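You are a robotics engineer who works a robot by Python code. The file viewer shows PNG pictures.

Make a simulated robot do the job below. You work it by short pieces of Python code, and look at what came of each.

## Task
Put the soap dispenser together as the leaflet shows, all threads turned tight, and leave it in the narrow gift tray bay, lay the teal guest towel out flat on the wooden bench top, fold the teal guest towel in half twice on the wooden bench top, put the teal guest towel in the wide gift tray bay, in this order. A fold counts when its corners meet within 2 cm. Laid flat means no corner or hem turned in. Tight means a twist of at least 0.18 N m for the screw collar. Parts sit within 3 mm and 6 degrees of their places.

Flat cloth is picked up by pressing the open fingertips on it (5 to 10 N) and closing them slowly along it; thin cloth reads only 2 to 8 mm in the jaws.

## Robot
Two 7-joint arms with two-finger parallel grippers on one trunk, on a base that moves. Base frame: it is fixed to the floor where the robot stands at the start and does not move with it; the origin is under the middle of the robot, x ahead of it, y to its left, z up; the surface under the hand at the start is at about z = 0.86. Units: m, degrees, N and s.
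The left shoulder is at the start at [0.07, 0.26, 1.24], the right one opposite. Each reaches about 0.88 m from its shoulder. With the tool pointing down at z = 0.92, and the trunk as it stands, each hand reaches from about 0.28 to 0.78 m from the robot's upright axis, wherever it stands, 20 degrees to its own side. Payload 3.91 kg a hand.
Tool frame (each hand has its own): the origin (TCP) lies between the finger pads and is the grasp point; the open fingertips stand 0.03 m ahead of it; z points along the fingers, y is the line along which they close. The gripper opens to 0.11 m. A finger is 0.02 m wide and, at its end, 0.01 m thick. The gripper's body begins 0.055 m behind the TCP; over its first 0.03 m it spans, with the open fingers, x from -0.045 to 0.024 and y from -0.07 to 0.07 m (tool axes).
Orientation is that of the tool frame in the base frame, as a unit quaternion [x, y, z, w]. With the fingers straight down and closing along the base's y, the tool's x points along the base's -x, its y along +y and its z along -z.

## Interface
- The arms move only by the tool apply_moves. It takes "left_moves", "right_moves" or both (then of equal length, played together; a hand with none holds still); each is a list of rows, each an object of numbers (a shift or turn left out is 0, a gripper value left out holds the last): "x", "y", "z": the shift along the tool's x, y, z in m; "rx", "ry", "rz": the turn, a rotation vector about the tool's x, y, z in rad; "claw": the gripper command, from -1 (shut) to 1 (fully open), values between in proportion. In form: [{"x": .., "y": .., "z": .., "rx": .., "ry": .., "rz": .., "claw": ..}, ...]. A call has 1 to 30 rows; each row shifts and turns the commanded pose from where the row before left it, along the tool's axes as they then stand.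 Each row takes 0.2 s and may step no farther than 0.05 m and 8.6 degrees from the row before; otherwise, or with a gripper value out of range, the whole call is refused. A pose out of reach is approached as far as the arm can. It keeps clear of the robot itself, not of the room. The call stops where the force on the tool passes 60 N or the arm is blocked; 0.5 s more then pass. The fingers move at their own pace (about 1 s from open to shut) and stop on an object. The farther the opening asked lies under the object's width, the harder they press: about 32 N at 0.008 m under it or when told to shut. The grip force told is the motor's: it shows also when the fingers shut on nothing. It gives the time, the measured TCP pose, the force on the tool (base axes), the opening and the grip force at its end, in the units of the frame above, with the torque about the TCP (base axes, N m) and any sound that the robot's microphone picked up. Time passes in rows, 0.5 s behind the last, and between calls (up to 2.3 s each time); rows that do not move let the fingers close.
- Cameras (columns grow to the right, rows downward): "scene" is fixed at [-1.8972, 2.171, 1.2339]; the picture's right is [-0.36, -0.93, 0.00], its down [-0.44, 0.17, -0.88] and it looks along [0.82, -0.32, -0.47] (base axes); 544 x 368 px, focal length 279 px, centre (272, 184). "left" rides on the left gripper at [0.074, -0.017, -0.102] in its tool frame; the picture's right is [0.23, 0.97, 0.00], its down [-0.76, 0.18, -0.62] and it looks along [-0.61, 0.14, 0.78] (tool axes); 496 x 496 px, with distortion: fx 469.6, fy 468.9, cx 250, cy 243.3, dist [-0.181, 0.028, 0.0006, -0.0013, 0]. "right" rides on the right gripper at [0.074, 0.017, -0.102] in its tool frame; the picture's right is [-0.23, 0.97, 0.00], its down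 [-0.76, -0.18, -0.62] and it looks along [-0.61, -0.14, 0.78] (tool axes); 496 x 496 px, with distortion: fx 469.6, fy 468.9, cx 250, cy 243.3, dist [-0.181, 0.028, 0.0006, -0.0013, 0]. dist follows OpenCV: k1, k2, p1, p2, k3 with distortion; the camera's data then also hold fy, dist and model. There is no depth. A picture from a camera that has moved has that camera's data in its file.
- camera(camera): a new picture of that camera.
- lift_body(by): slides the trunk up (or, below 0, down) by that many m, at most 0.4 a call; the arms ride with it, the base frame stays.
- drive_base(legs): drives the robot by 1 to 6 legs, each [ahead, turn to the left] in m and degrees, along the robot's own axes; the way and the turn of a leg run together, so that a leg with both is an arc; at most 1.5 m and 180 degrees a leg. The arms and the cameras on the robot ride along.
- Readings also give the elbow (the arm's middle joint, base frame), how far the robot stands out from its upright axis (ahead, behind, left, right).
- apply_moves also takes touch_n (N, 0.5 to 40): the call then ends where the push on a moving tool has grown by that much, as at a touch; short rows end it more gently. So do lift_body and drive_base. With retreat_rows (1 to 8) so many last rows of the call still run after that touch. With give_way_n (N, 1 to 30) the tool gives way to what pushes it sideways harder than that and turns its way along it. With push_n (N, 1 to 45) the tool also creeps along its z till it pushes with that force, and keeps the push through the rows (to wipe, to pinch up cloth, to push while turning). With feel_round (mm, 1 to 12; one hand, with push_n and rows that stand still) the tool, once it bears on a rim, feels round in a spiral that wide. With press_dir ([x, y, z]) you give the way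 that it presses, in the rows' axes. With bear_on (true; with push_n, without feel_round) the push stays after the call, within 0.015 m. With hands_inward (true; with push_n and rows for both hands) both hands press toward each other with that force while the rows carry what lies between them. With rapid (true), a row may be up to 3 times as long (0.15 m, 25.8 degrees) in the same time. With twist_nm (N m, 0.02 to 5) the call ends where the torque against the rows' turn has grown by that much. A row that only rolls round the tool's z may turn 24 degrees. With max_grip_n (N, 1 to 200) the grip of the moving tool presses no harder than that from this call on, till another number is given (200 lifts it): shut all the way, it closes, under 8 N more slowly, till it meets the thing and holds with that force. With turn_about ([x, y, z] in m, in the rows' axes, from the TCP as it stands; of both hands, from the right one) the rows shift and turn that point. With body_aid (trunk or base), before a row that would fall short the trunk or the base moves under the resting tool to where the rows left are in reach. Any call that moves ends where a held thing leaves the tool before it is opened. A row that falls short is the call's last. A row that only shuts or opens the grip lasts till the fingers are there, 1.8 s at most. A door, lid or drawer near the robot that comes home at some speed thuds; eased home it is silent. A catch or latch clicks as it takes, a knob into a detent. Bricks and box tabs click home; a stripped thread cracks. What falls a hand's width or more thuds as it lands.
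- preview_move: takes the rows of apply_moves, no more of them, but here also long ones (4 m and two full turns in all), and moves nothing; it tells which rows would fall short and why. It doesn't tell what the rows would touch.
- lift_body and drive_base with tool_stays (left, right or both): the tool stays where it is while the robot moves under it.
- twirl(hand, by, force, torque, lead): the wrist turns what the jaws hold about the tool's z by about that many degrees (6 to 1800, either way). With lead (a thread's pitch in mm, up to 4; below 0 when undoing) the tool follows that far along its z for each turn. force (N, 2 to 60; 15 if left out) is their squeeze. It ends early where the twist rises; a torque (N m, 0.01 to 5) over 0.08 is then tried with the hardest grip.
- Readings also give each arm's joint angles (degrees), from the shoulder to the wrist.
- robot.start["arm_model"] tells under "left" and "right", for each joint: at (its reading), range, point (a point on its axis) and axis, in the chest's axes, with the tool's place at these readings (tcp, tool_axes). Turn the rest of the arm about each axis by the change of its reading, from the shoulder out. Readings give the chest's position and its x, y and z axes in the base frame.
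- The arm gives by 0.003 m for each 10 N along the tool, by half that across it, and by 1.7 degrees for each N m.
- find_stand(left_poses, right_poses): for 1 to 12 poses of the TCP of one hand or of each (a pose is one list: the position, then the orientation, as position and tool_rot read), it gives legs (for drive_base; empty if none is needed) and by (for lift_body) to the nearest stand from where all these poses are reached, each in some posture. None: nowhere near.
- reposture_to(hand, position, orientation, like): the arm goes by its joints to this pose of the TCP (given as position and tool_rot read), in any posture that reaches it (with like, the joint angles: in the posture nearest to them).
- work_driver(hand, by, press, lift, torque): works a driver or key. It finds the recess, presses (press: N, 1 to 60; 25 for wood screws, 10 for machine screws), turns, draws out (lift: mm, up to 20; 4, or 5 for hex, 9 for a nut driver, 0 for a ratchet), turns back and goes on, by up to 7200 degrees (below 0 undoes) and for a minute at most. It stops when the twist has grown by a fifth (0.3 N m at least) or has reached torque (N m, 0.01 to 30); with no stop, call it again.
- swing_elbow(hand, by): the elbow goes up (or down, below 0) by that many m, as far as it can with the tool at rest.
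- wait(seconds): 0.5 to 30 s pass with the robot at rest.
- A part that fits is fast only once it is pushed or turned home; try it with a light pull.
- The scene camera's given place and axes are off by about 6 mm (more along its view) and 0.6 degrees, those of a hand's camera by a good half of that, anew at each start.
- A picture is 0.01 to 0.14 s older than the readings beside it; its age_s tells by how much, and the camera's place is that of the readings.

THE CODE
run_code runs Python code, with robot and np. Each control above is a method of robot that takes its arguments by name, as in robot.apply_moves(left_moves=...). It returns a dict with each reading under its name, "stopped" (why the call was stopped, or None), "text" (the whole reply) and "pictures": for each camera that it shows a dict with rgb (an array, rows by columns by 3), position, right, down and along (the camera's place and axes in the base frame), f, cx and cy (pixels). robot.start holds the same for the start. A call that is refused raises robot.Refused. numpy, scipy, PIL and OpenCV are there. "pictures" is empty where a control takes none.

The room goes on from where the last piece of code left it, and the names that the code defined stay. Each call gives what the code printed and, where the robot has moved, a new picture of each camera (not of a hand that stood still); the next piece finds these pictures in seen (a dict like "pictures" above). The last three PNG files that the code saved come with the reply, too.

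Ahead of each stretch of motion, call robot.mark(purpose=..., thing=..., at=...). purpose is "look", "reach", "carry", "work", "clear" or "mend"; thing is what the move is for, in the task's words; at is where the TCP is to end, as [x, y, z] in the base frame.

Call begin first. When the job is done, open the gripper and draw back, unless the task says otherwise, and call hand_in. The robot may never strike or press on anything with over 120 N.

Request:
begin()

```text
The code runs in /workdir/runs/start0.
clock: 0.0
left_position: [0.3827, 0.5042, 1.1342]
left_tool_rot: [0.0, 1.0, -0.001, 0.0]
left_ft_force: [-1.0, 0.0, -0.3]
left_torque: [0.0, -0.02, 0.04]
left_finger_gap: 0.11
left_gripper_force: 0.0
left_joint angles: [-13.6, 124.0, 13.4, 117.0, -71.3, 27.7, 129.9]
left_elbow: [0.1483, 0.5691, 1.4446]
right_position: [0.4573, 0.0027, 1.1885]
right_tool_rot: [0.0, 1.0, 0.0, 0.0]
right_ft_force: [1.0, 0.4, -0.6]
right_torque: [-0.01, -0.03, 0.02]
right_finger_gap: 0.11
right_gripper_force: 0.1
right_joint angles: [131.2, -0.3, -106.1, 95.7, -69.0, 39.3, -172.5]
right_elbow: [0.3609, -0.2298, 1.4813]
trunk travel left (down, up): [-0.75, 0.19]
robot x, y, heading: [0.0001, 0.0027, 0.1]
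stands out: [0.504, 0.284, 0.654, 0.323]
chest position: [-0.0009, 0.0007, 1.2406]
chest axes: [[1.0, 0.0, -0.0001], [0.0, 1.0, -0.0002], [0.0001, 0.0002, 1.0]]
at 0 s; pictures: scene, right, left
```

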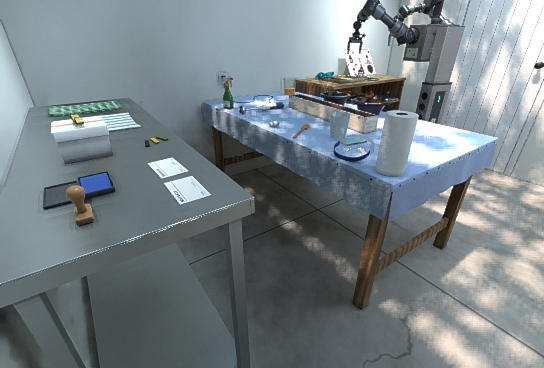

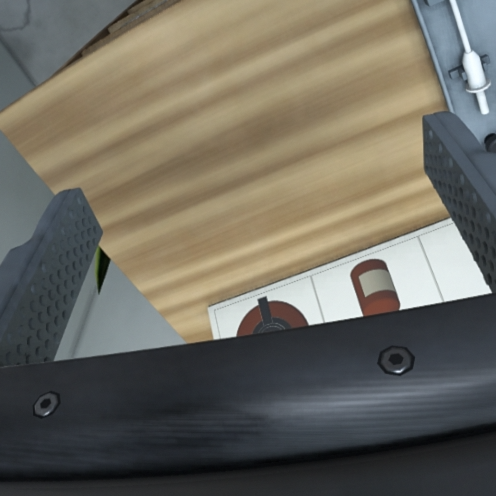

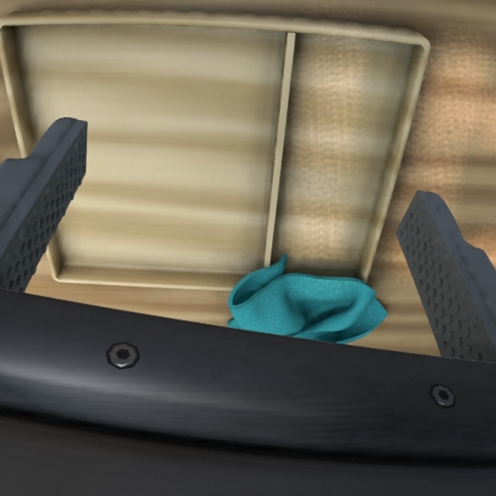

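```python
import numpy as np, cv2, json
from PIL import Image
from scipy.spatial.transform import Rotation as R
S=robot.start
print([k for k in S.keys()])
print(S['arm_model'])
for k,p in S['pictures'].items():
    print(k,{a:b for a,b in p.items() if a!='rgb'})
def save(img,name,scale=2,box=None):
    if box is not None:
        x0,y0,x1,y1=box; img=img[y0:y1,x0:x1]
    im=cv2.resize(np.ascontiguousarray(img),None,fx=scale,fy=scale,interpolation=cv2.INTER_CUBIC)
    Image.fromarray(im).save(name)
P0=S['pictures']
save(P0['scene']['rgb'],'scene_crop.png',7,(280,0,470,130))
save(P0['left']['rgb'],'l.png',2)
save(P0['right']['rgb'],'r.png',2)
```

```text
['stopped', 'text', 'clock', 'left_position', 'left_tool_rot', 'left_ft_force', 'left_torque', 'left_finger_gap', 'left_gripper_force', 'left_joint angles', 'left_elbow', 'right_position', 'right_tool_rot', 'right_ft_force', 'right_torque', 'right_finger_gap', 'right_gripper_force', 'right_joint angles', 'right_elbow', 'trunk travel left (down, up)', 'robot x, y, heading', 'stands out', 'chest position', 'chest axes', 'pictures', 'arm_model']
{'left': {'at': [-13.59, 123.97, 13.45, 117.03, -71.28, 27.75, 129.92], 'range': [[-66.0, 170.0], [-23.0, 147.0], [-147.0, 147.0], [2.0, 144.0], [-84.0, 84.0], [-115.0, 115.0], [-172.0, 172.0]], 'point': [[0.0698, 0.1875, 0.0001], [0.0698, 0.2599, 0.0001], [0.0847, 0.354, 0.0618], [0.1502, 0.5696, 0.2044], [0.3587, 0.4764, 0.1531], [0.3819, 0.504, 0.0845], [0.3819, 0.504, 0.0295]], 'axis': [[0.0, -1.0, -0.0002], [0.972, 0.0001, -0.2348], [-0.1312, -0.8292, -0.5433], [0.0367, 0.5436, -0.8386], [-0.5671, -0.6796, -0.4653], [-0.7675, 0.641, -0.0008], [-0.0004, 0.0007, 1.0]], 'slides': [False, False, False, False, False, False, False], 'tcp': [0.382, 0.5039, -0.1055], 'tool_axes': [[-1.0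, -0.0008, -0.0004], [-0.0008, 1.0, -0.0007], [0.0004, -0.0007, -1.0]]}, 'right': {'at': [131.18, -0.33, -106.11, 95.72, -68.98, 39.33, -172.46], 'range': [[-66.0, 170.0], [-23.0, 147.0], [-147.0, 147.0], [2.0, 144.0], [-84.0, 84.0], [-115.0, 115.0], [-172.0, 172.0]], 'point': [[0.0698, -0.1881, 0.0], [0.0698, -0.2604, 0.0], [0.1553, -0.2598, 0.0748], [0.3601, -0.2286, 0.2426], [0.4077, -0.0037, 0.198], [0.4565, 0.0028, 0.1381], [0.4565, 0.0028, 0.0831]], 'axis': [[0.0, -1.0, -0.0002], [0.6586, 0.0002, -0.7525], [0.7525, 0.0055, 0.6585], [-0.6339, 0.2774, 0.722], [0.7666, 0.1013, 0.6341], [-0.1315, 0.9913, 0.0005], [0.0003, 0.0006, -1.0]], 'slides': [False, False, False, False, False, False, False], 'tcp': [0.4565, 0.0029, -0.0519], 'tool_axes': [[-1.0, -0.0002, -0.0003], [-0.0002, 1.0, 0.0006], [0.0003, 0.0006, -1.0]]}}
scene {'position': array([-1.8972,  2.171 ,  1.2339]), 'right': array([-0.3586, -0.9335,  0.    ]), 'down': array([-0.443 ,  0.1702, -0.8802]), 'along': array([ 0.8217, -0.3156, -0.4745]), 'f': 278.6, 'cx': 272.0, 'cy': 184.0, 'age_s': 0.076}
right {'position': array([0.3837, 0.0203, 1.2891]), 'right': array([2.282e-01, 9.736e-01, 4.000e-04]), 'down': array([ 0.7609, -0.1786,  0.6237]), 'along': array([ 0.6074, -0.1421, -0.7817]), 'f': 469.6, 'cx': 250.0, 'cy': 243.3, 'fy': 468.9, 'dist': array([-0.181 ,  0.028 ,  0.0006, -0.0013,  0.    ]), 'model': 'radial', 'age_s': 0.077}
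left {'position': array([0.3074, 0.4875, 1.2364]), 'right': array([-2.290e-01,  9.735e-01, -7.000e-04]), 'down': array([0.7626, 0.1798, 0.6214]), 'along': array([ 0.605 ,  0.1418, -0.7834]), 'f': 469.6, 'cx': 250.0, 'cy': 243.3, 'fy': 468.9, 'dist': array([-0.181 ,  0.028 ,  0.0006, -0.0013,  0.    ]), 'model': 'radial', 'age_s': 0.088}
at 0 s; pictures: scene_crop.png, l.png, r.png
```

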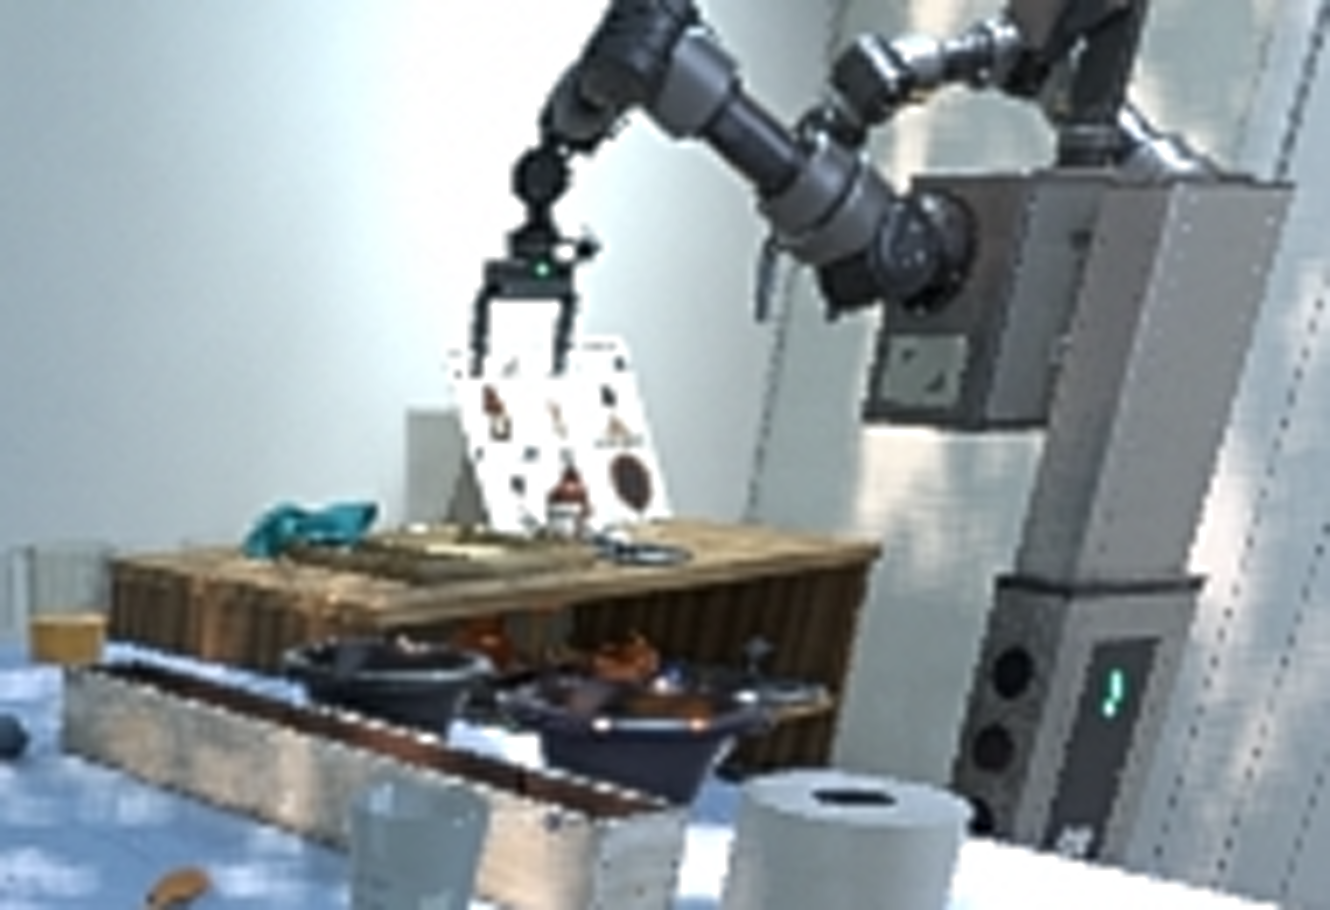

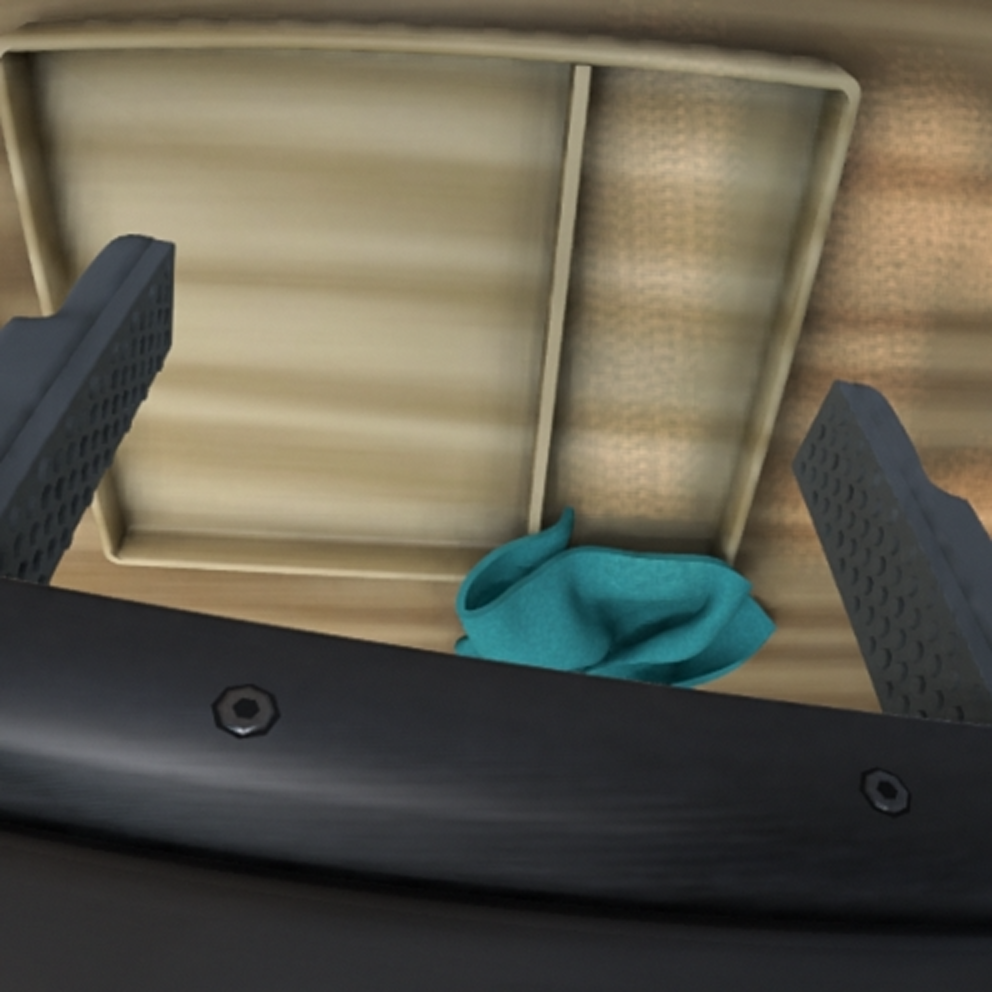

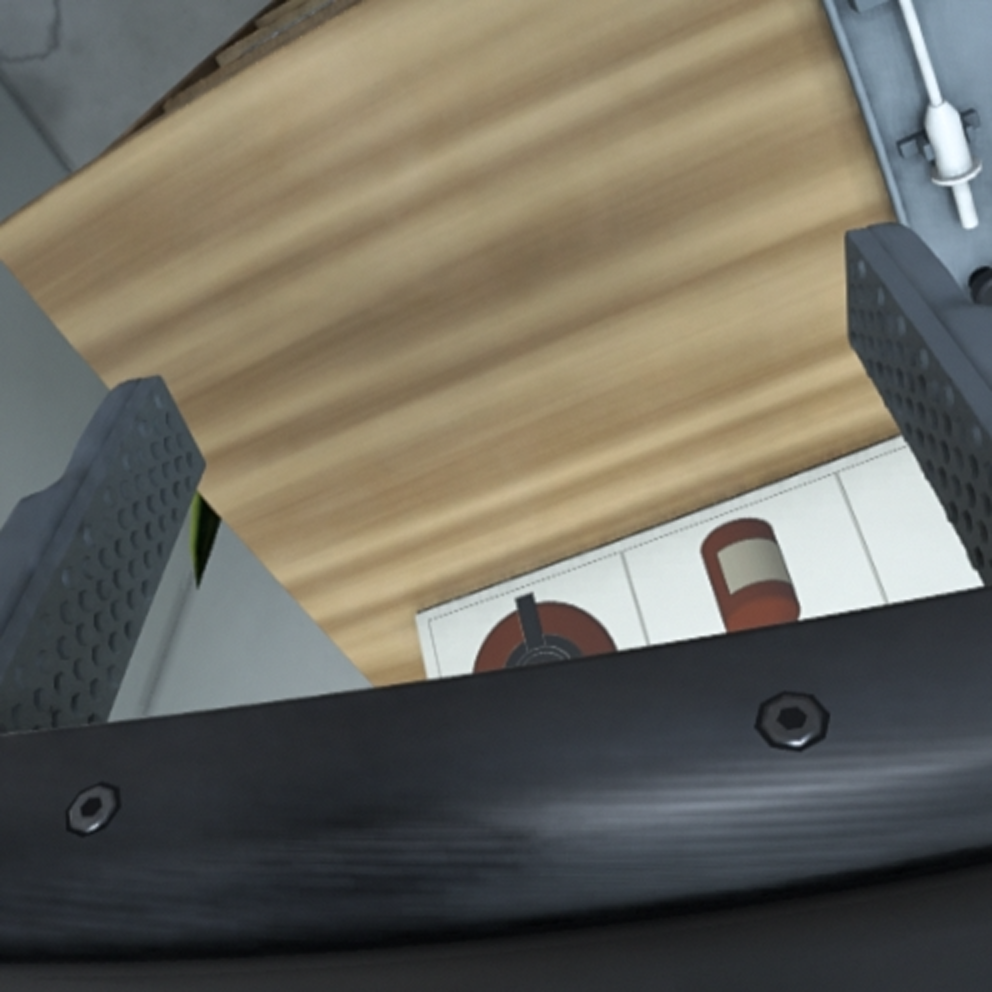

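```python
def Kd(p):
    K=np.array([[p['f'],0,p['cx']],[0,p.get('fy',p['f']),p['cy']],[0,0,1.]])
    d=np.array(p.get('dist',np.zeros(5)),float)
    return K,d
def camR(p):
    M=np.stack([p['right'],p['down'],p['along']],1).astype(float)
    u,s,vt=np.linalg.svd(M); return u@vt
def ray(p,u,v):
    K,d=Kd(p)
    n=cv2.undistortPointsIter(np.array([[[u,v]]],float),K,d,None,None,(cv2.TERM_CRITERIA_COUNT|cv2.TERM_CRITERIA_EPS,100,1e-10))[0,0]
    r=camR(p)@np.array([n[0],n[1],1.]); return r/np.linalg.norm(r)
def onz(p,u,v,z):
    r=ray(p,u,v); o=np.array(p['position']); return o+r*(z-o[2])/r[2]
def proj(p,X):
    X=np.atleast_2d(np.array(X,float)); K,d=Kd(p)
    c=(X-np.array(p['position']))@camR(p)
    x=c[:,0]/c[:,2]; y=c[:,1]/c[:,2]; r2=x*x+y*y
    f=1+d[0]*r2+d[1]*r2*r2
    xd=x*f+2*d[2]*x*y+d[3]*(r2+2*x*x); yd=y*f+d[2]*(r2+2*y*y)+2*d[3]*x*y
    uv=np.stack([K[0,0]*xd+K[0,2],K[1,1]*yd+K[1,2]],1)
    uv[(c[:,2]<0.01)|(r2>1.6)]=-1e4
    return uv
def tri(*obs):
    A=np.zeros((3,3));b=np.zeros(3);L=[]
    for p,u,v in obs:
        r=ray(p,u,v);o=np.array(p['position']);M=np.eye(3)-np.outer(r,r);A+=M;b+=M@o;L.append((M,o))
    X=np.linalg.solve(A,b)
    return X,[round(float(np.linalg.norm(M@(X-o))),4) for M,o in L]
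def ortho(p,z,xr,yr,res=0.001,grid=0.05,name=None):
    # picture: up=+x, left=+y
    xs=np.arange(xr[1],xr[0],-res); ys=np.arange(yr[1],yr[0],-res)
    Xg,Yg=np.meshgrid(xs,ys,indexing='ij')
    uv=proj(p,np.stack([Xg.ravel(),Yg.ravel(),np.full(Xg.size,z)],1)).astype(np.float32)
    im=cv2.remap(p['rgb'],uv[:,0].reshape(Xg.shape),uv[:,1].reshape(Xg.shape),cv2.INTER_CUBIC)
    im=np.ascontiguousarray(im)
    if grid: drawgrid(im,xr,yr,res,grid)
    if name: Image.fromarray(im).save(name)
    return im
def drawgrid(im,xr,yr,res,grid):
    ov=im.copy()
    for x in np.arange(np.ceil(xr[0]/grid)*grid,xr[1],grid):
        r=int(round((xr[1]-x)/res)); cv2.line(ov,(0,r),(im.shape[1],r),(255,255,0),1)
    for y in np.arange(np.ceil(yr[0]/grid)*grid,yr[1],grid):
        c=int(round((yr[1]-y)/res)); cv2.line(ov,(c,0),(c,im.shape[0]),(255,255,0),1)
    im[:]=(0.7*im+0.3*ov).astype(np.uint8)
    for x in np.arange(np.ceil(xr[0]/grid)*grid,xr[1],grid):
        r=int(round((xr[1]-x)/res)); cv2.putText(im,'%.2f'%x,(2,r-2),0,0.4,(255,0,0),1)
    for y in np.arange(np.ceil(yr[0]/grid)*grid,yr[1],grid):
        c=int(round((yr[1]-y)/res)); cv2.putText(im,'%.2f'%y,(c+1,12),0,0.4,(255,0,0),1)
xr=(0.2,1.1);yr=(-0.6,0.9)
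a=ortho(P0['left'],0.86,xr,yr,0.00125,0); b=ortho(P0['right'],0.86,xr,yr,0.00125,0)
im=np.where((a.sum(2)>0)[...,None]&(np.arange(a.shape[1])[None,:,None]<(0.9-0.28)/0.00125),a,b).copy()
drawgrid(im,xr,yr,0.00125,0.1); Image.fromarray(im).save('map.png')
sc=P0['scene']
for nm,(u,v) in dict(c1=(115,560),c2=(385,605),c3=(880,545),bottle=(568,535),leaf1=(492,528),leaf2=(672,520),ptray=(690,553)).items():
    print(nm,onz(sc,280+u/7-0.43,v/7-0.43,0.86))
```

```text
c1 [0.57694518 0.98202336 0.86      ]
c2 [0.13645917 0.84436608 0.86      ]
c3 [ 0.3260129  -0.07313785  0.86      ]
bottle [0.56858776 0.26721335 0.86      ]
leaf1 [0.67316433 0.32373509 0.86      ]
leaf2 [0.65404836 0.01443906 0.86      ]
ptray [0.35683497 0.2263655  0.86      ]
at 0 s; pictures: map.png
```

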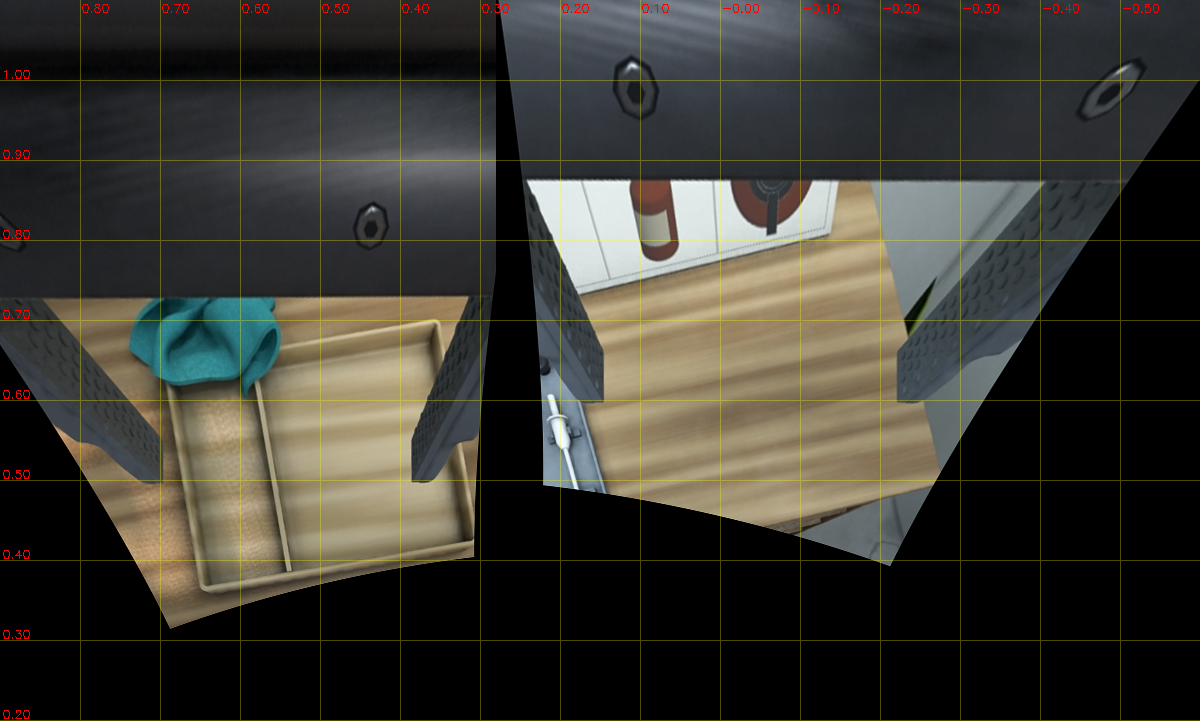

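```python
from scipy.spatial.transform import Slerp
R0=R.from_quat([0,1,0,0])
def Rd(yaw=0,pitch=0,roll=0):
    return R.from_euler('z',yaw,degrees=True)*R.from_euler('y',-pitch,degrees=True)*R.from_euler('x',roll,degrees=True)*R0
ST=dict(S)
def upd(r):
    for k,v in r.items():
        if k not in('pictures',): ST[k]=v
    return r
def pose(h): return np.array(ST[h+'_position'],float),R.from_quat(ST[h+'_tool_rot'])
def show(r,hs=('left','right')):
    print('t',r.get('clock'),'stopped:',r.get('stopped'))
    for h in hs:
        if h+'_position' in r:
            rr=R.from_quat(r[h+'_tool_rot']); e=(rr*R0.inv()).as_euler('ZYX',degrees=True)
            print(' ',h,np.round(r[h+'_position'],4),'ypr',np.round([e[0],-e[1],e[2]],1),'F',r[h+'_ft_force'],'T',r[h+'_torque'],'gap',r[h+'_finger_gap'],'gf',r[h+'_gripper_force'],'q',r[h+'_joint angles'])
    for k in r:
        if 'sound' in k or 'heard' in k: print(k,r[k])
def claw(gap): return float(np.clip(gap/0.11*2-1,-1,1))
def sample(p0,r0,wps,step=0.04,astep=7.0,n=None,blend=0.03,ease=True):
    # wps: list of (pos,rot[,gap]); returns list of (pos,rot,gap or None)
    Ps=[np.array(p0,float)];Rs=[r0];G=[None]
    for w in wps:
        Ps.append(np.array(w[0],float) if w[0] is not None else Ps[-1]); Rs.append(w[1] if w[1] is not None else Rs[-1]); G.append(w[2] if len(w)>2 else None)
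    c=[max(np.linalg.norm(Ps[i+1]-Ps[i])/step,np.degrees((Rs[i].inv()*Rs[i+1]).magnitude())/astep,1e-3) for i in range(len(wps))]
    T=np.r_[0,np.cumsum(c)]
    sl=Slerp(T,R.concatenate(Rs)); Pa=np.array(Ps)
    def at(t):
        p=np.array([np.interp(t,T,Pa[:,j]) for j in range(3)])
        for i in range(1,len(wps)):
            l0=np.linalg.norm(Pa[i]-Pa[i-1]);l1=np.linalg.norm(Pa[i+1]-Pa[i])
            if blend>0 and l0>1e-4 and l1>1e-4:
                w=min(blend/l0*c[i-1],blend/l1*c[i],c[i-1]/2,c[i]/2)
                if abs(t-T[i])<w:
                    a=Pa[i]-(Pa[i]-Pa[i-1])*w/c[i-1]; b=Pa[i]+(Pa[i+1]-Pa[i])*w/c[i]; s=(t-T[i]+w)/(2*w)
                    p=(1-s)**2*a+2*s*(1-s)*Pa[i]+s*s*b
        return p
    if n is None: n=int(np.ceil(T[-1]+(1 if ease else 0)-1e-6))
    n=max(n,1)
    w=np.ones(n)
    if ease and n>=3: w[0]=0.55;w[-1]=0.45
    ts=np.minimum(np.cumsum(w)/w.sum()*T[-1],T[-1])
    out=[]
    for t in ts:
        i=min(int(np.searchsorted(T,t-1e-9)),len(wps)); i=max(i,1)
        out.append((at(t),sl(t),G[i]))
    return out
def torows(p,r,seq):
    rows=[]
    for (q,s,g) in seq:
        d=r.inv().apply(q-p); w=(r.inv()*s).as_rotvec()
        row=dict(x=float(d[0]),y=float(d[1]),z=float(d[2]),rx=float(w[0]),ry=float(w[1]),rz=float(w[2]))
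        if g is not None: row['claw']=claw(g)
        rows.append(row); p,r=q,s
    return rows
def mkrows(L=None,Rr=None,n=None,**kw):
    W={h:w for h,w in(('left',L),('right',Rr)) if w}
    if n is None: n=max(len(sample(*pose(h),w,**kw)) for h,w in W.items())
    return {h+'_moves':torows(*pose(h),sample(*pose(h),w,n=n,**kw)) for h,w in W.items()}
def go(L=None,Rr=None,n=None,step=0.04,astep=7.0,blend=0.03,ease=True,hold=0,preview=False,quiet=False,**kw):
    A=mkrows(L,Rr,n=n,step=step,astep=astep,blend=blend,ease=ease)
    for k in A: A[k]+= [dict(x=0.0)]*hold
    if preview:
        r=robot.preview_move(**A); print(len(list(A.values())[0]),'rows:',r['text']); return r
    N=len(list(A.values())[0])
    for i in range(0,N,30):
        r=upd(robot.apply_moves(**{k:v[i:i+30] for k,v in A.items()},**kw))
        if r['stopped']: break
    if not quiet: show(r,[k.split('_')[0] for k in A])
    return r
Lw=[([0.42,0.24,1.15],Rd(0,0))]
Rw=[([0.42,-0.05,1.21],Rd(24,27))]
go(Lw,Rw,preview=True)
```

```text
8 rows: left hand would fall short: row 7, 8 (row 7: joint 5, 7 at its end (1 is at the shoulder); short by 0.029 m and 0.0 degrees; the last pose is in reach with the trunk moved by -0.1 m; with body_aid the robot looks for a place from which the rows are in reach)
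at 0 s; pictures: scene
```

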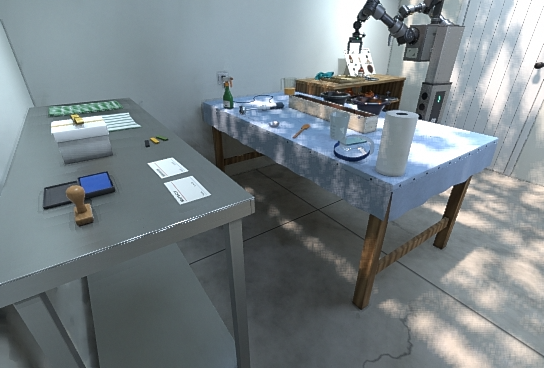

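```python
from scipy.optimize import least_squares
AM=S['arm_model']
def chest():
    return np.array(ST['chest position'],float),np.array(ST['chest axes'],float).T
def fk(h,q,ch=None,pts=False):
    m=AM[h]; Rm=np.eye(3); t=np.zeros(3); J=[]
    for i in range(7):
        a=np.array(m['axis'][i]);a/=np.linalg.norm(a);p=np.array(m['point'][i])
        J.append(Rm@p+t)
        Ri=R.from_rotvec(a*np.radians(q[i]-m['at'][i])).as_matrix()
        t=t+Rm@(p-Ri@p); Rm=Rm@Ri
    c,C=ch if ch is not None else chest()
    P=c+C@(Rm@np.array(m['tcp'])+t); Rt=R.from_matrix(C@Rm@np.array(m['tool_axes']).T)
    if pts: return P,Rt,[c+C@j for j in J]
    return P,Rt
def ik(h,p,r,q0=None,ch=None,wm=0.0006):
    m=AM[h]; lo,hi=np.array(m['range']).T
    q0=np.clip(np.array(ST[h+'_joint angles'] if q0 is None else q0,float),lo+.5,hi-.5)
    def f(q):
        P,Rt=fk(h,q,ch); u=(q-(lo+hi)/2)/((hi-lo)/2)
        return np.r_[(P-p)*10,(Rt*r.inv()).as_rotvec()*2,wm*10*u**3,(q-q0)*2e-5]
    s=least_squares(f,q0,bounds=(lo,hi),max_nfev=60)
    P,Rt=fk(h,s.x,ch)
    return np.round(s.x,0),round(float(np.linalg.norm(P-p)),4),round(float(np.degrees((Rt*r.inv()).magnitude())),1)
print(fk('left',ST['left_joint angles'])[0],fk('right',ST['right_joint angles'])[0])
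for Lw in ([([0.42,0.28,1.13],Rd(-10,0))],[([0.42,0.33,1.13],Rd(-25,0))],[([0.45,0.36,1.13],Rd(-35,0))]):
    print(ik('left',*Lw[0])); go(Lw,Rw,preview=True)
print(ik('right',*Rw[0]))
```

```text
[0.3810661  0.50503254 1.13490012] [0.45588203 0.00348251 1.18897437]
(array([-39., 143.,  49., 128., -62.,  27., 163.]), 0.0, 0.0)
7 rows: every row is in reach
(array([-34., 139.,  41., 127., -61.,  27., 139.]), 0.0, 0.0)
7 rows: every row is in reach
(array([-35., 139.,  36., 118., -62.,  28., 120.]), 0.0, 0.0)
7 rows: every row is in reach
(array([ 170.,   -7., -147.,  130.,   -5.,   11., -172.]), 0.0002, 0.1)
at 0 s; pictures: scene
```

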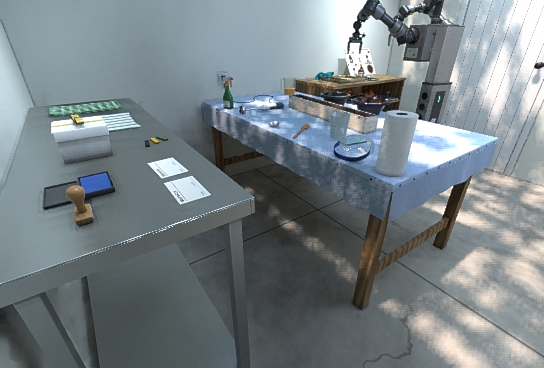

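```python
Lw=[([0.41,0.30,1.13],Rd(-25,0))]
Rw=[([0.42,0.03,1.20],Rd(12,27))]
print(ik('right',*Rw[0]))
r=go(Lw,Rw,preview=True)
if 'every row' in r['text']:
    robot.mark(purpose='look',thing='leaflet and soap dispenser parts',at=[0.41,0.30,1.13])
    r=go(Lw,Rw); print(r['text'])
    P1={h:robot.camera(camera=h)['pictures'][h] for h in('left','right')}
    save(P1['left']['rgb'][::-1,::-1],'l.png',2.4,(0,120,496,496)); save(P1['right']['rgb'][::-1,::-1],'r.png',2.4,(0,120,496,496))
```

```text
(array([ 142.,   -2., -104.,  118.,  -60.,   13., -158.]), 0.0, 0.0)
7 rows: every row is in reach
t 1.9 stopped: None
  left [0.4079 0.2985 1.1273] ypr [-24.7  -0.1  -0. ] F [-0.5, 0.0, 0.1] T [0.01, 0.01, -0.03] gap 0.11 gf 0.0 q [-36.8, 140.1, 47.1, 130.4, -61.8, 26.7, 147.2]
  right [0.42   0.0306 1.1985] ypr [11.9 27.   0.2] F [0.4, 0.9, 0.4] T [-0.03, 0.01, -0.01] gap 0.11 gf 0.1 q [140.7, -2.2, -101.8, 118.4, -62.3, 12.5, -158.2]
clock: 1.9
left_position: [0.4079, 0.2985, 1.1273]
left_tool_rot: [0.214, 0.977, 0.0, -0.001]
left_ft_force: [-0.5, 0.0, 0.1]
left_torque: [0.01, 0.01, -0.03]
left_finger_gap: 0.11
left_gripper_force: 0.0
left_joint angles: [-36.8, 140.1, 47.1, 130.4, -61.8, 26.7, 147.2]
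left_elbow: [0.2693, 0.4876, 1.4712]
right_position: [0.42, 0.0306, 1.1985]
right_tool_rot: [-0.101, 0.967, 0.026, 0.232]
right_ft_force: [0.4, 0.9, 0.4]
right_torque: [-0.03, 0.01, -0.01]
right_finger_gap: 0.11
right_gripper_force: 0.1
right_joint angles: [140.7, -2.2, -101.8, 118.4, -62.3, 12.5, -158.2]
right_elbow: [0.3135, -0.2173, 1.5292]
left joints allow a turn about the tool's z of: [320.0, -20.0]
right joints allow a turn about the tool's z of: [330.0, -10.0]
trunk travel left (down, up): [-0.75, 0.19]
robot x, y, heading: [0.0001, 0.0027, 0.1]
stands out: [0.456, 0.284, 0.566, 0.323]
chest position: [-0.0009, 0.0007, 1.2405]
chest axes: [[1.0, 0.0001, -0.0002], [-0.0001, 1.0, -0.0003], [0.0002, 0.0003, 1.0]]
at 2 s; pictures: scene, right, left, l.png, r.png
```

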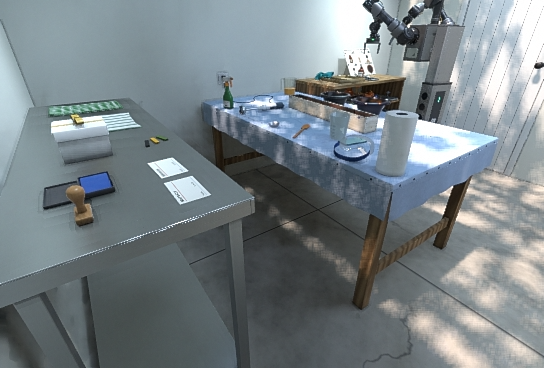

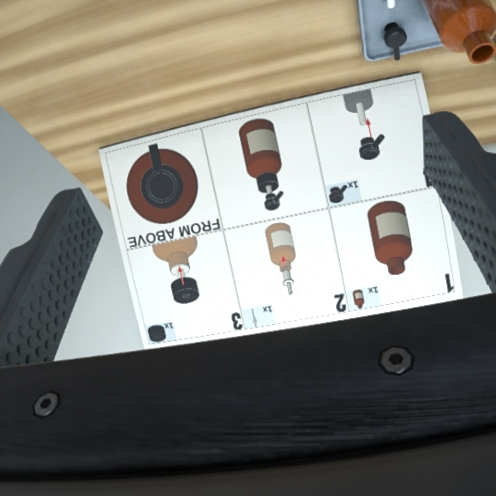

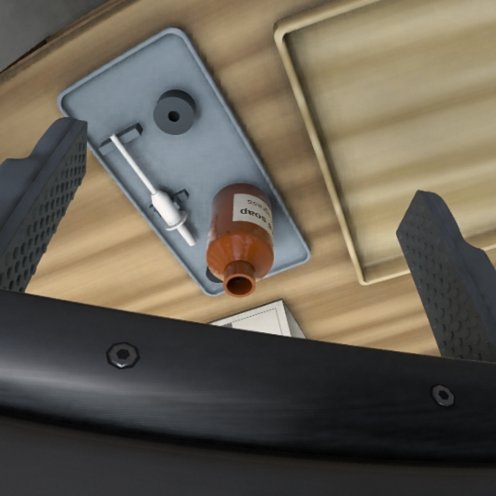

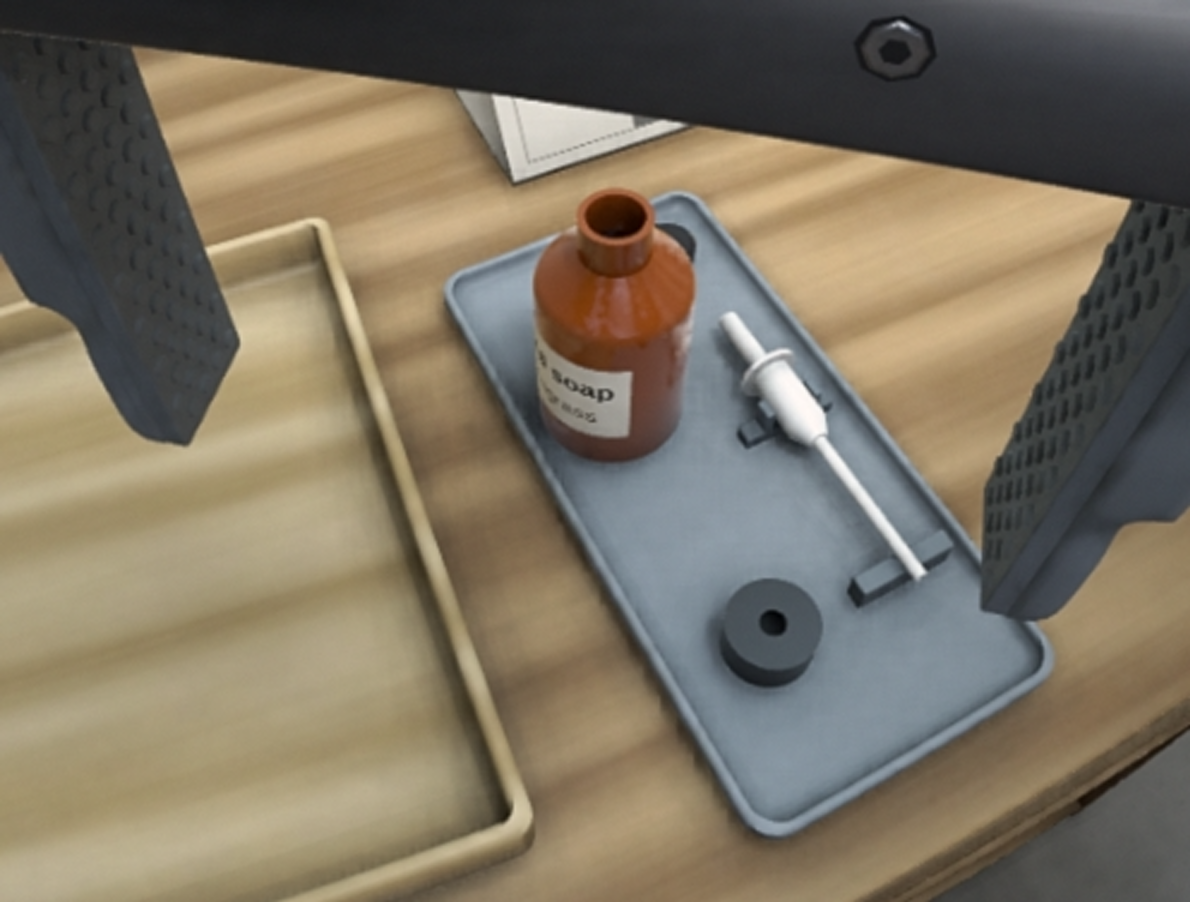

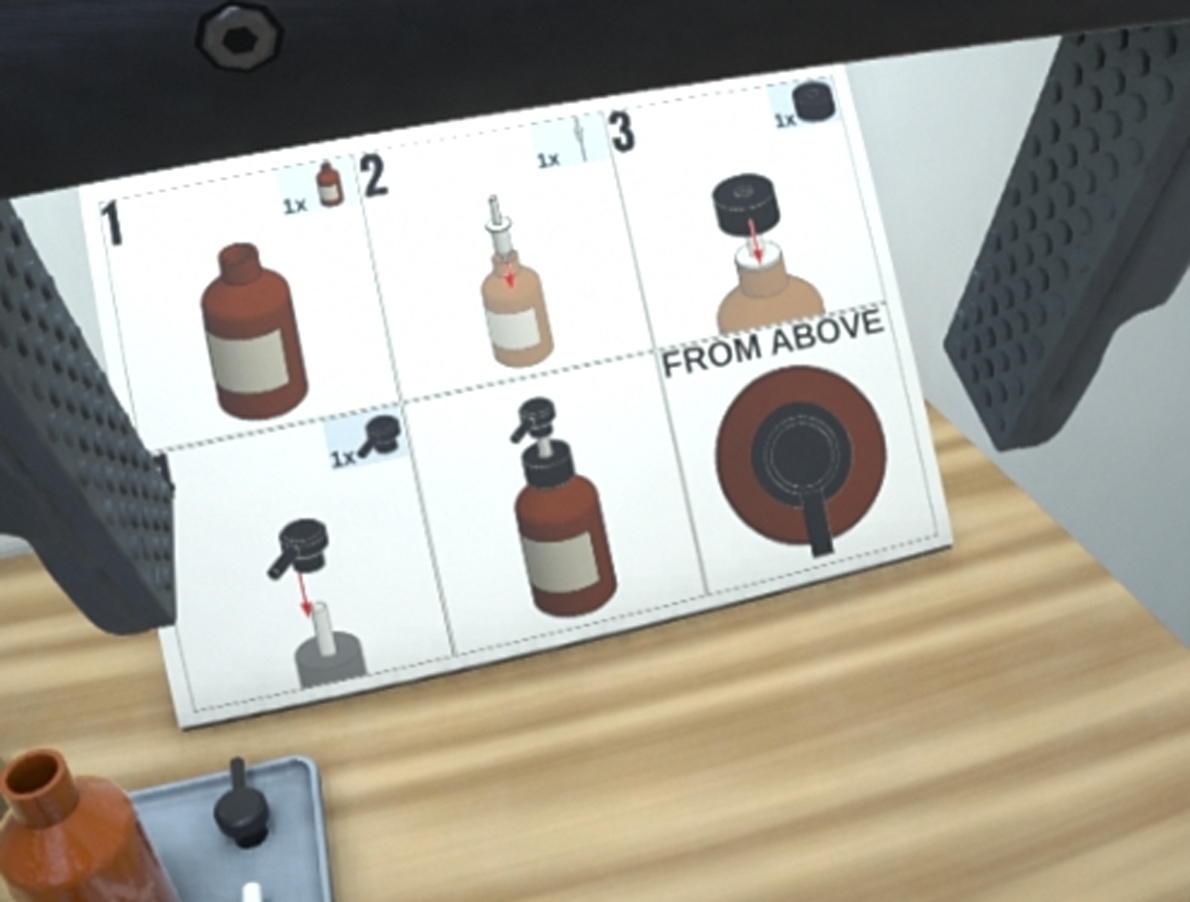

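```python
def snap(h,n=4):
    ps=[robot.camera(camera=h)['pictures'][h] for i in range(n)]
    p=dict(ps[-1]); p['rgb']=np.mean([q['rgb'].astype(float) for q in ps],0).round().astype(np.uint8); return p
P1={h:snap(h) for h in('left','right')}
def crop(p,box,scale,name,marks=None,tick=10):
    x0,y0,x1,y1=box
    im=cv2.resize(np.ascontiguousarray(p['rgb'][y0:y1,x0:x1]),None,fx=scale,fy=scale,interpolation=cv2.INTER_CUBIC)
    f=lambda u,v:(int(round((u-x0+.5)*scale-.5)),int(round((v-y0+.5)*scale-.5)))
    if tick:
        for u in range(int(np.ceil(x0/tick)*tick),x1,tick):
            c=f(u,y0)[0]; cv2.line(im,(c,0),(c,8),(255,0,0),1); cv2.putText(im,str(u),(c-10,20),0,0.38,(255,0,0),1)
        for v in range(int(np.ceil(y0/tick)*tick),y1,tick):
            c=f(x0,v)[1]; cv2.line(im,(0,c),(8,c),(255,0,0),1); cv2.putText(im,str(v),(10,c+4),0,0.38,(255,0,0),1)
    if marks is not None:
        for u,v in marks:
            if abs(u)<2000: cv2.circle(im,f(u,v),1,(0,255,0),-1)
    if name: Image.fromarray(im).save(name)
    return im
pr=P1['right']
A=onz(pr,420,72,0.862);B=onz(pr,99,148,0.862);print(A,B)
ex=(B-A)/np.linalg.norm(B-A); back=np.cross([0,0,1],ex)
tilt=np.radians(20); ey=back*np.sin(tilt)+np.array([0,0,1])*np.cos(tilt)
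res=0.0003
ii,jj=np.meshgrid(np.arange(0.29,-0.01,-res),np.arange(-0.01,0.38,res),indexing='ij')
uv=proj(pr,A+ii.reshape(-1,1)*ey+jj.reshape(-1,1)*ex).astype(np.float32)
Image.fromarray(cv2.remap(pr['rgb'],uv[:,0].reshape(ii.shape),uv[:,1].reshape(ii.shape),cv2.INTER_CUBIC)).save('leaf.png')
crop(P1['left'],(90,80,300,310),5,'l.png'); crop(P1['right'],(350,0,496,90),8,'r.png')
```

```text
[0.70533792 0.27524469 0.862     ] [ 0.80524785 -0.13363959  0.862     ]
at 2 s; pictures: leaf.png, l.png, r.png
```

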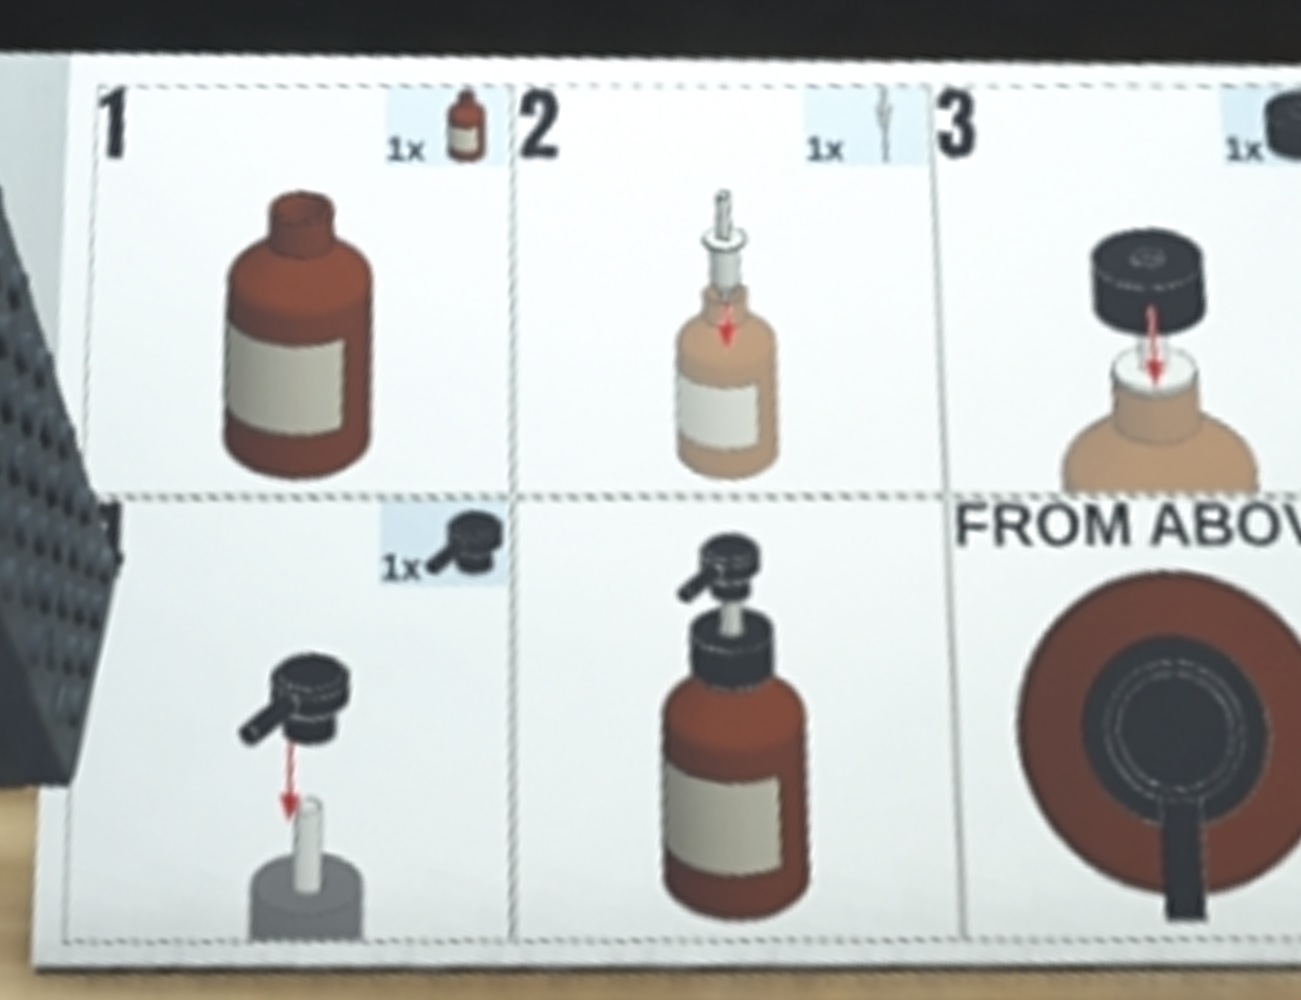

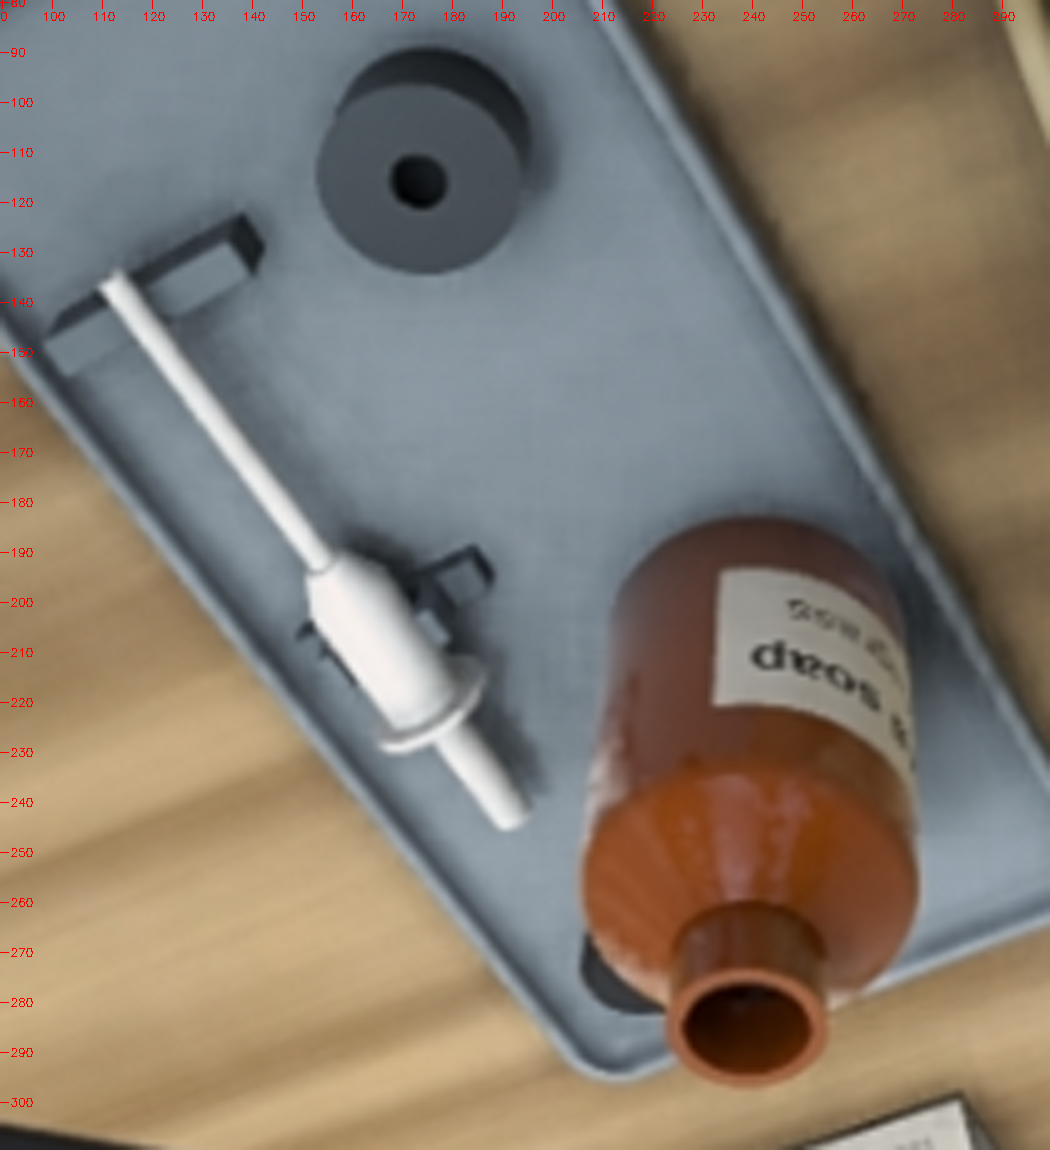

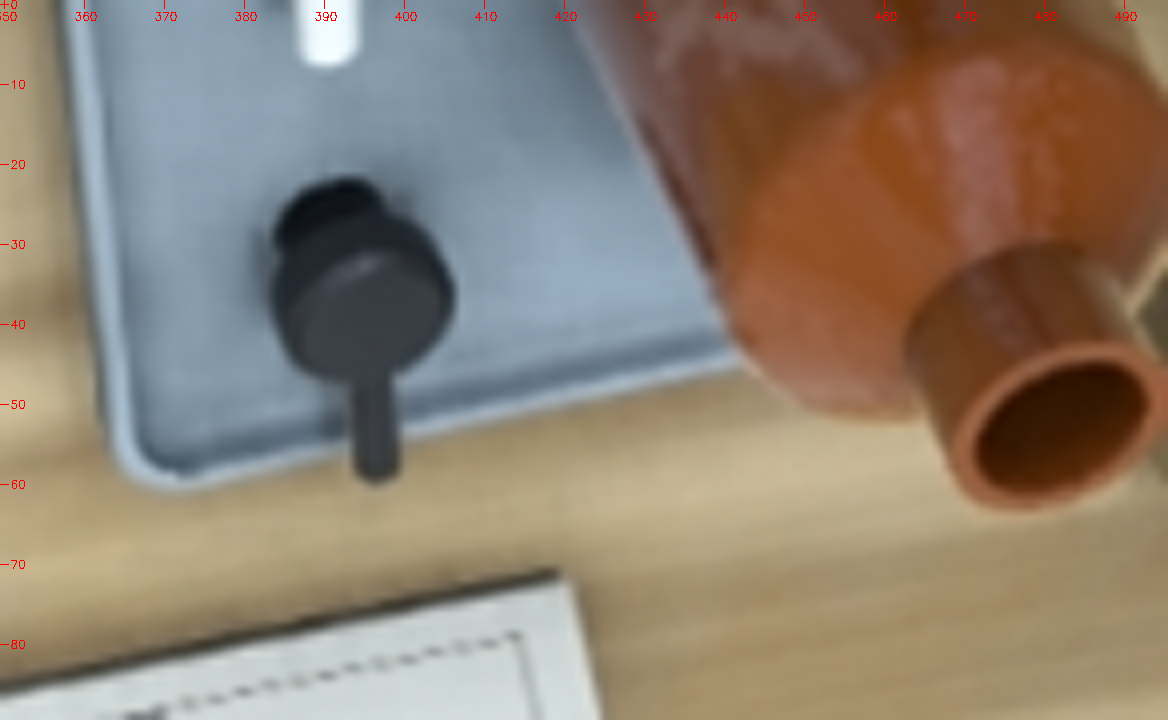

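```python
pl=P1['left'];pr=P1['right'];pr0=P0['right'];pl0=P0['left']
print('mouth',tri((pl,239,285),(pr,482,52.7)))
print('stem end',tri((pl,192.5,243.5),(pr,390.5,6.0),(pr0,484.7,111)))
print('leaflet corner',tri((pl,282,299.5),(pr,420,71.5)))
print('tray corner',tri((pl,208,293.5),(pr,367,58.5)))
print('gift corner far right',tri((pl,363,284),(pl0,56,279)))
crop(pr0,(400,0,496,170),6,'r.png')
xr=(0.33,0.75);yr=(0.08,0.42)
ortho(pl,0.875,xr,yr,0.0004,0.02,'o.png')
for nm,u,v,z in [('collar',173.3,116,0.885),('tube tip',111.5,135.5,0.877),('tube/body',153,192,0.877),('flange',176,221,0.877),('stem end',192.5,243.5,0.877)]:
    print(nm,onz(pl,u,v,z))
print('head',onz(pr,395,38.5,0.888),onz(pr,396.5,57.5,0.882),onz(pr,391,28,0.865))
```

```text
mouth (array([0.5699022 , 0.25563649, 0.9726829 ]), [0.0003, 0.0003])
stem end (array([0.59391434, 0.20338264, 0.87984806]), [0.0006, 0.0004, 0.0005])
leaflet corner (array([0.70076015, 0.27293598, 0.86470415]), [0.0007, 0.0007])
tray corner (array([0.67024067, 0.19768729, 0.87133145]), [0.0014, 0.0014])
gift corner far right (array([0.6815631 , 0.36054031, 0.87709586]), [0.0008, 0.0008])
collar [0.46361825 0.2247999  0.885     ]
tube tip [0.47165382 0.16742126 0.877     ]
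tube/body [0.53187502 0.18394797 0.877     ]
flange [0.56655465 0.19477048 0.877     ]
stem end [0.59527893 0.20247566 0.877     ]
head [0.62912716 0.21510906 0.888     ] [0.66169714 0.22718709 0.882     ] [0.63448415 0.21867752 0.865     ]
at 2 s; pictures: r.png, o.png
```

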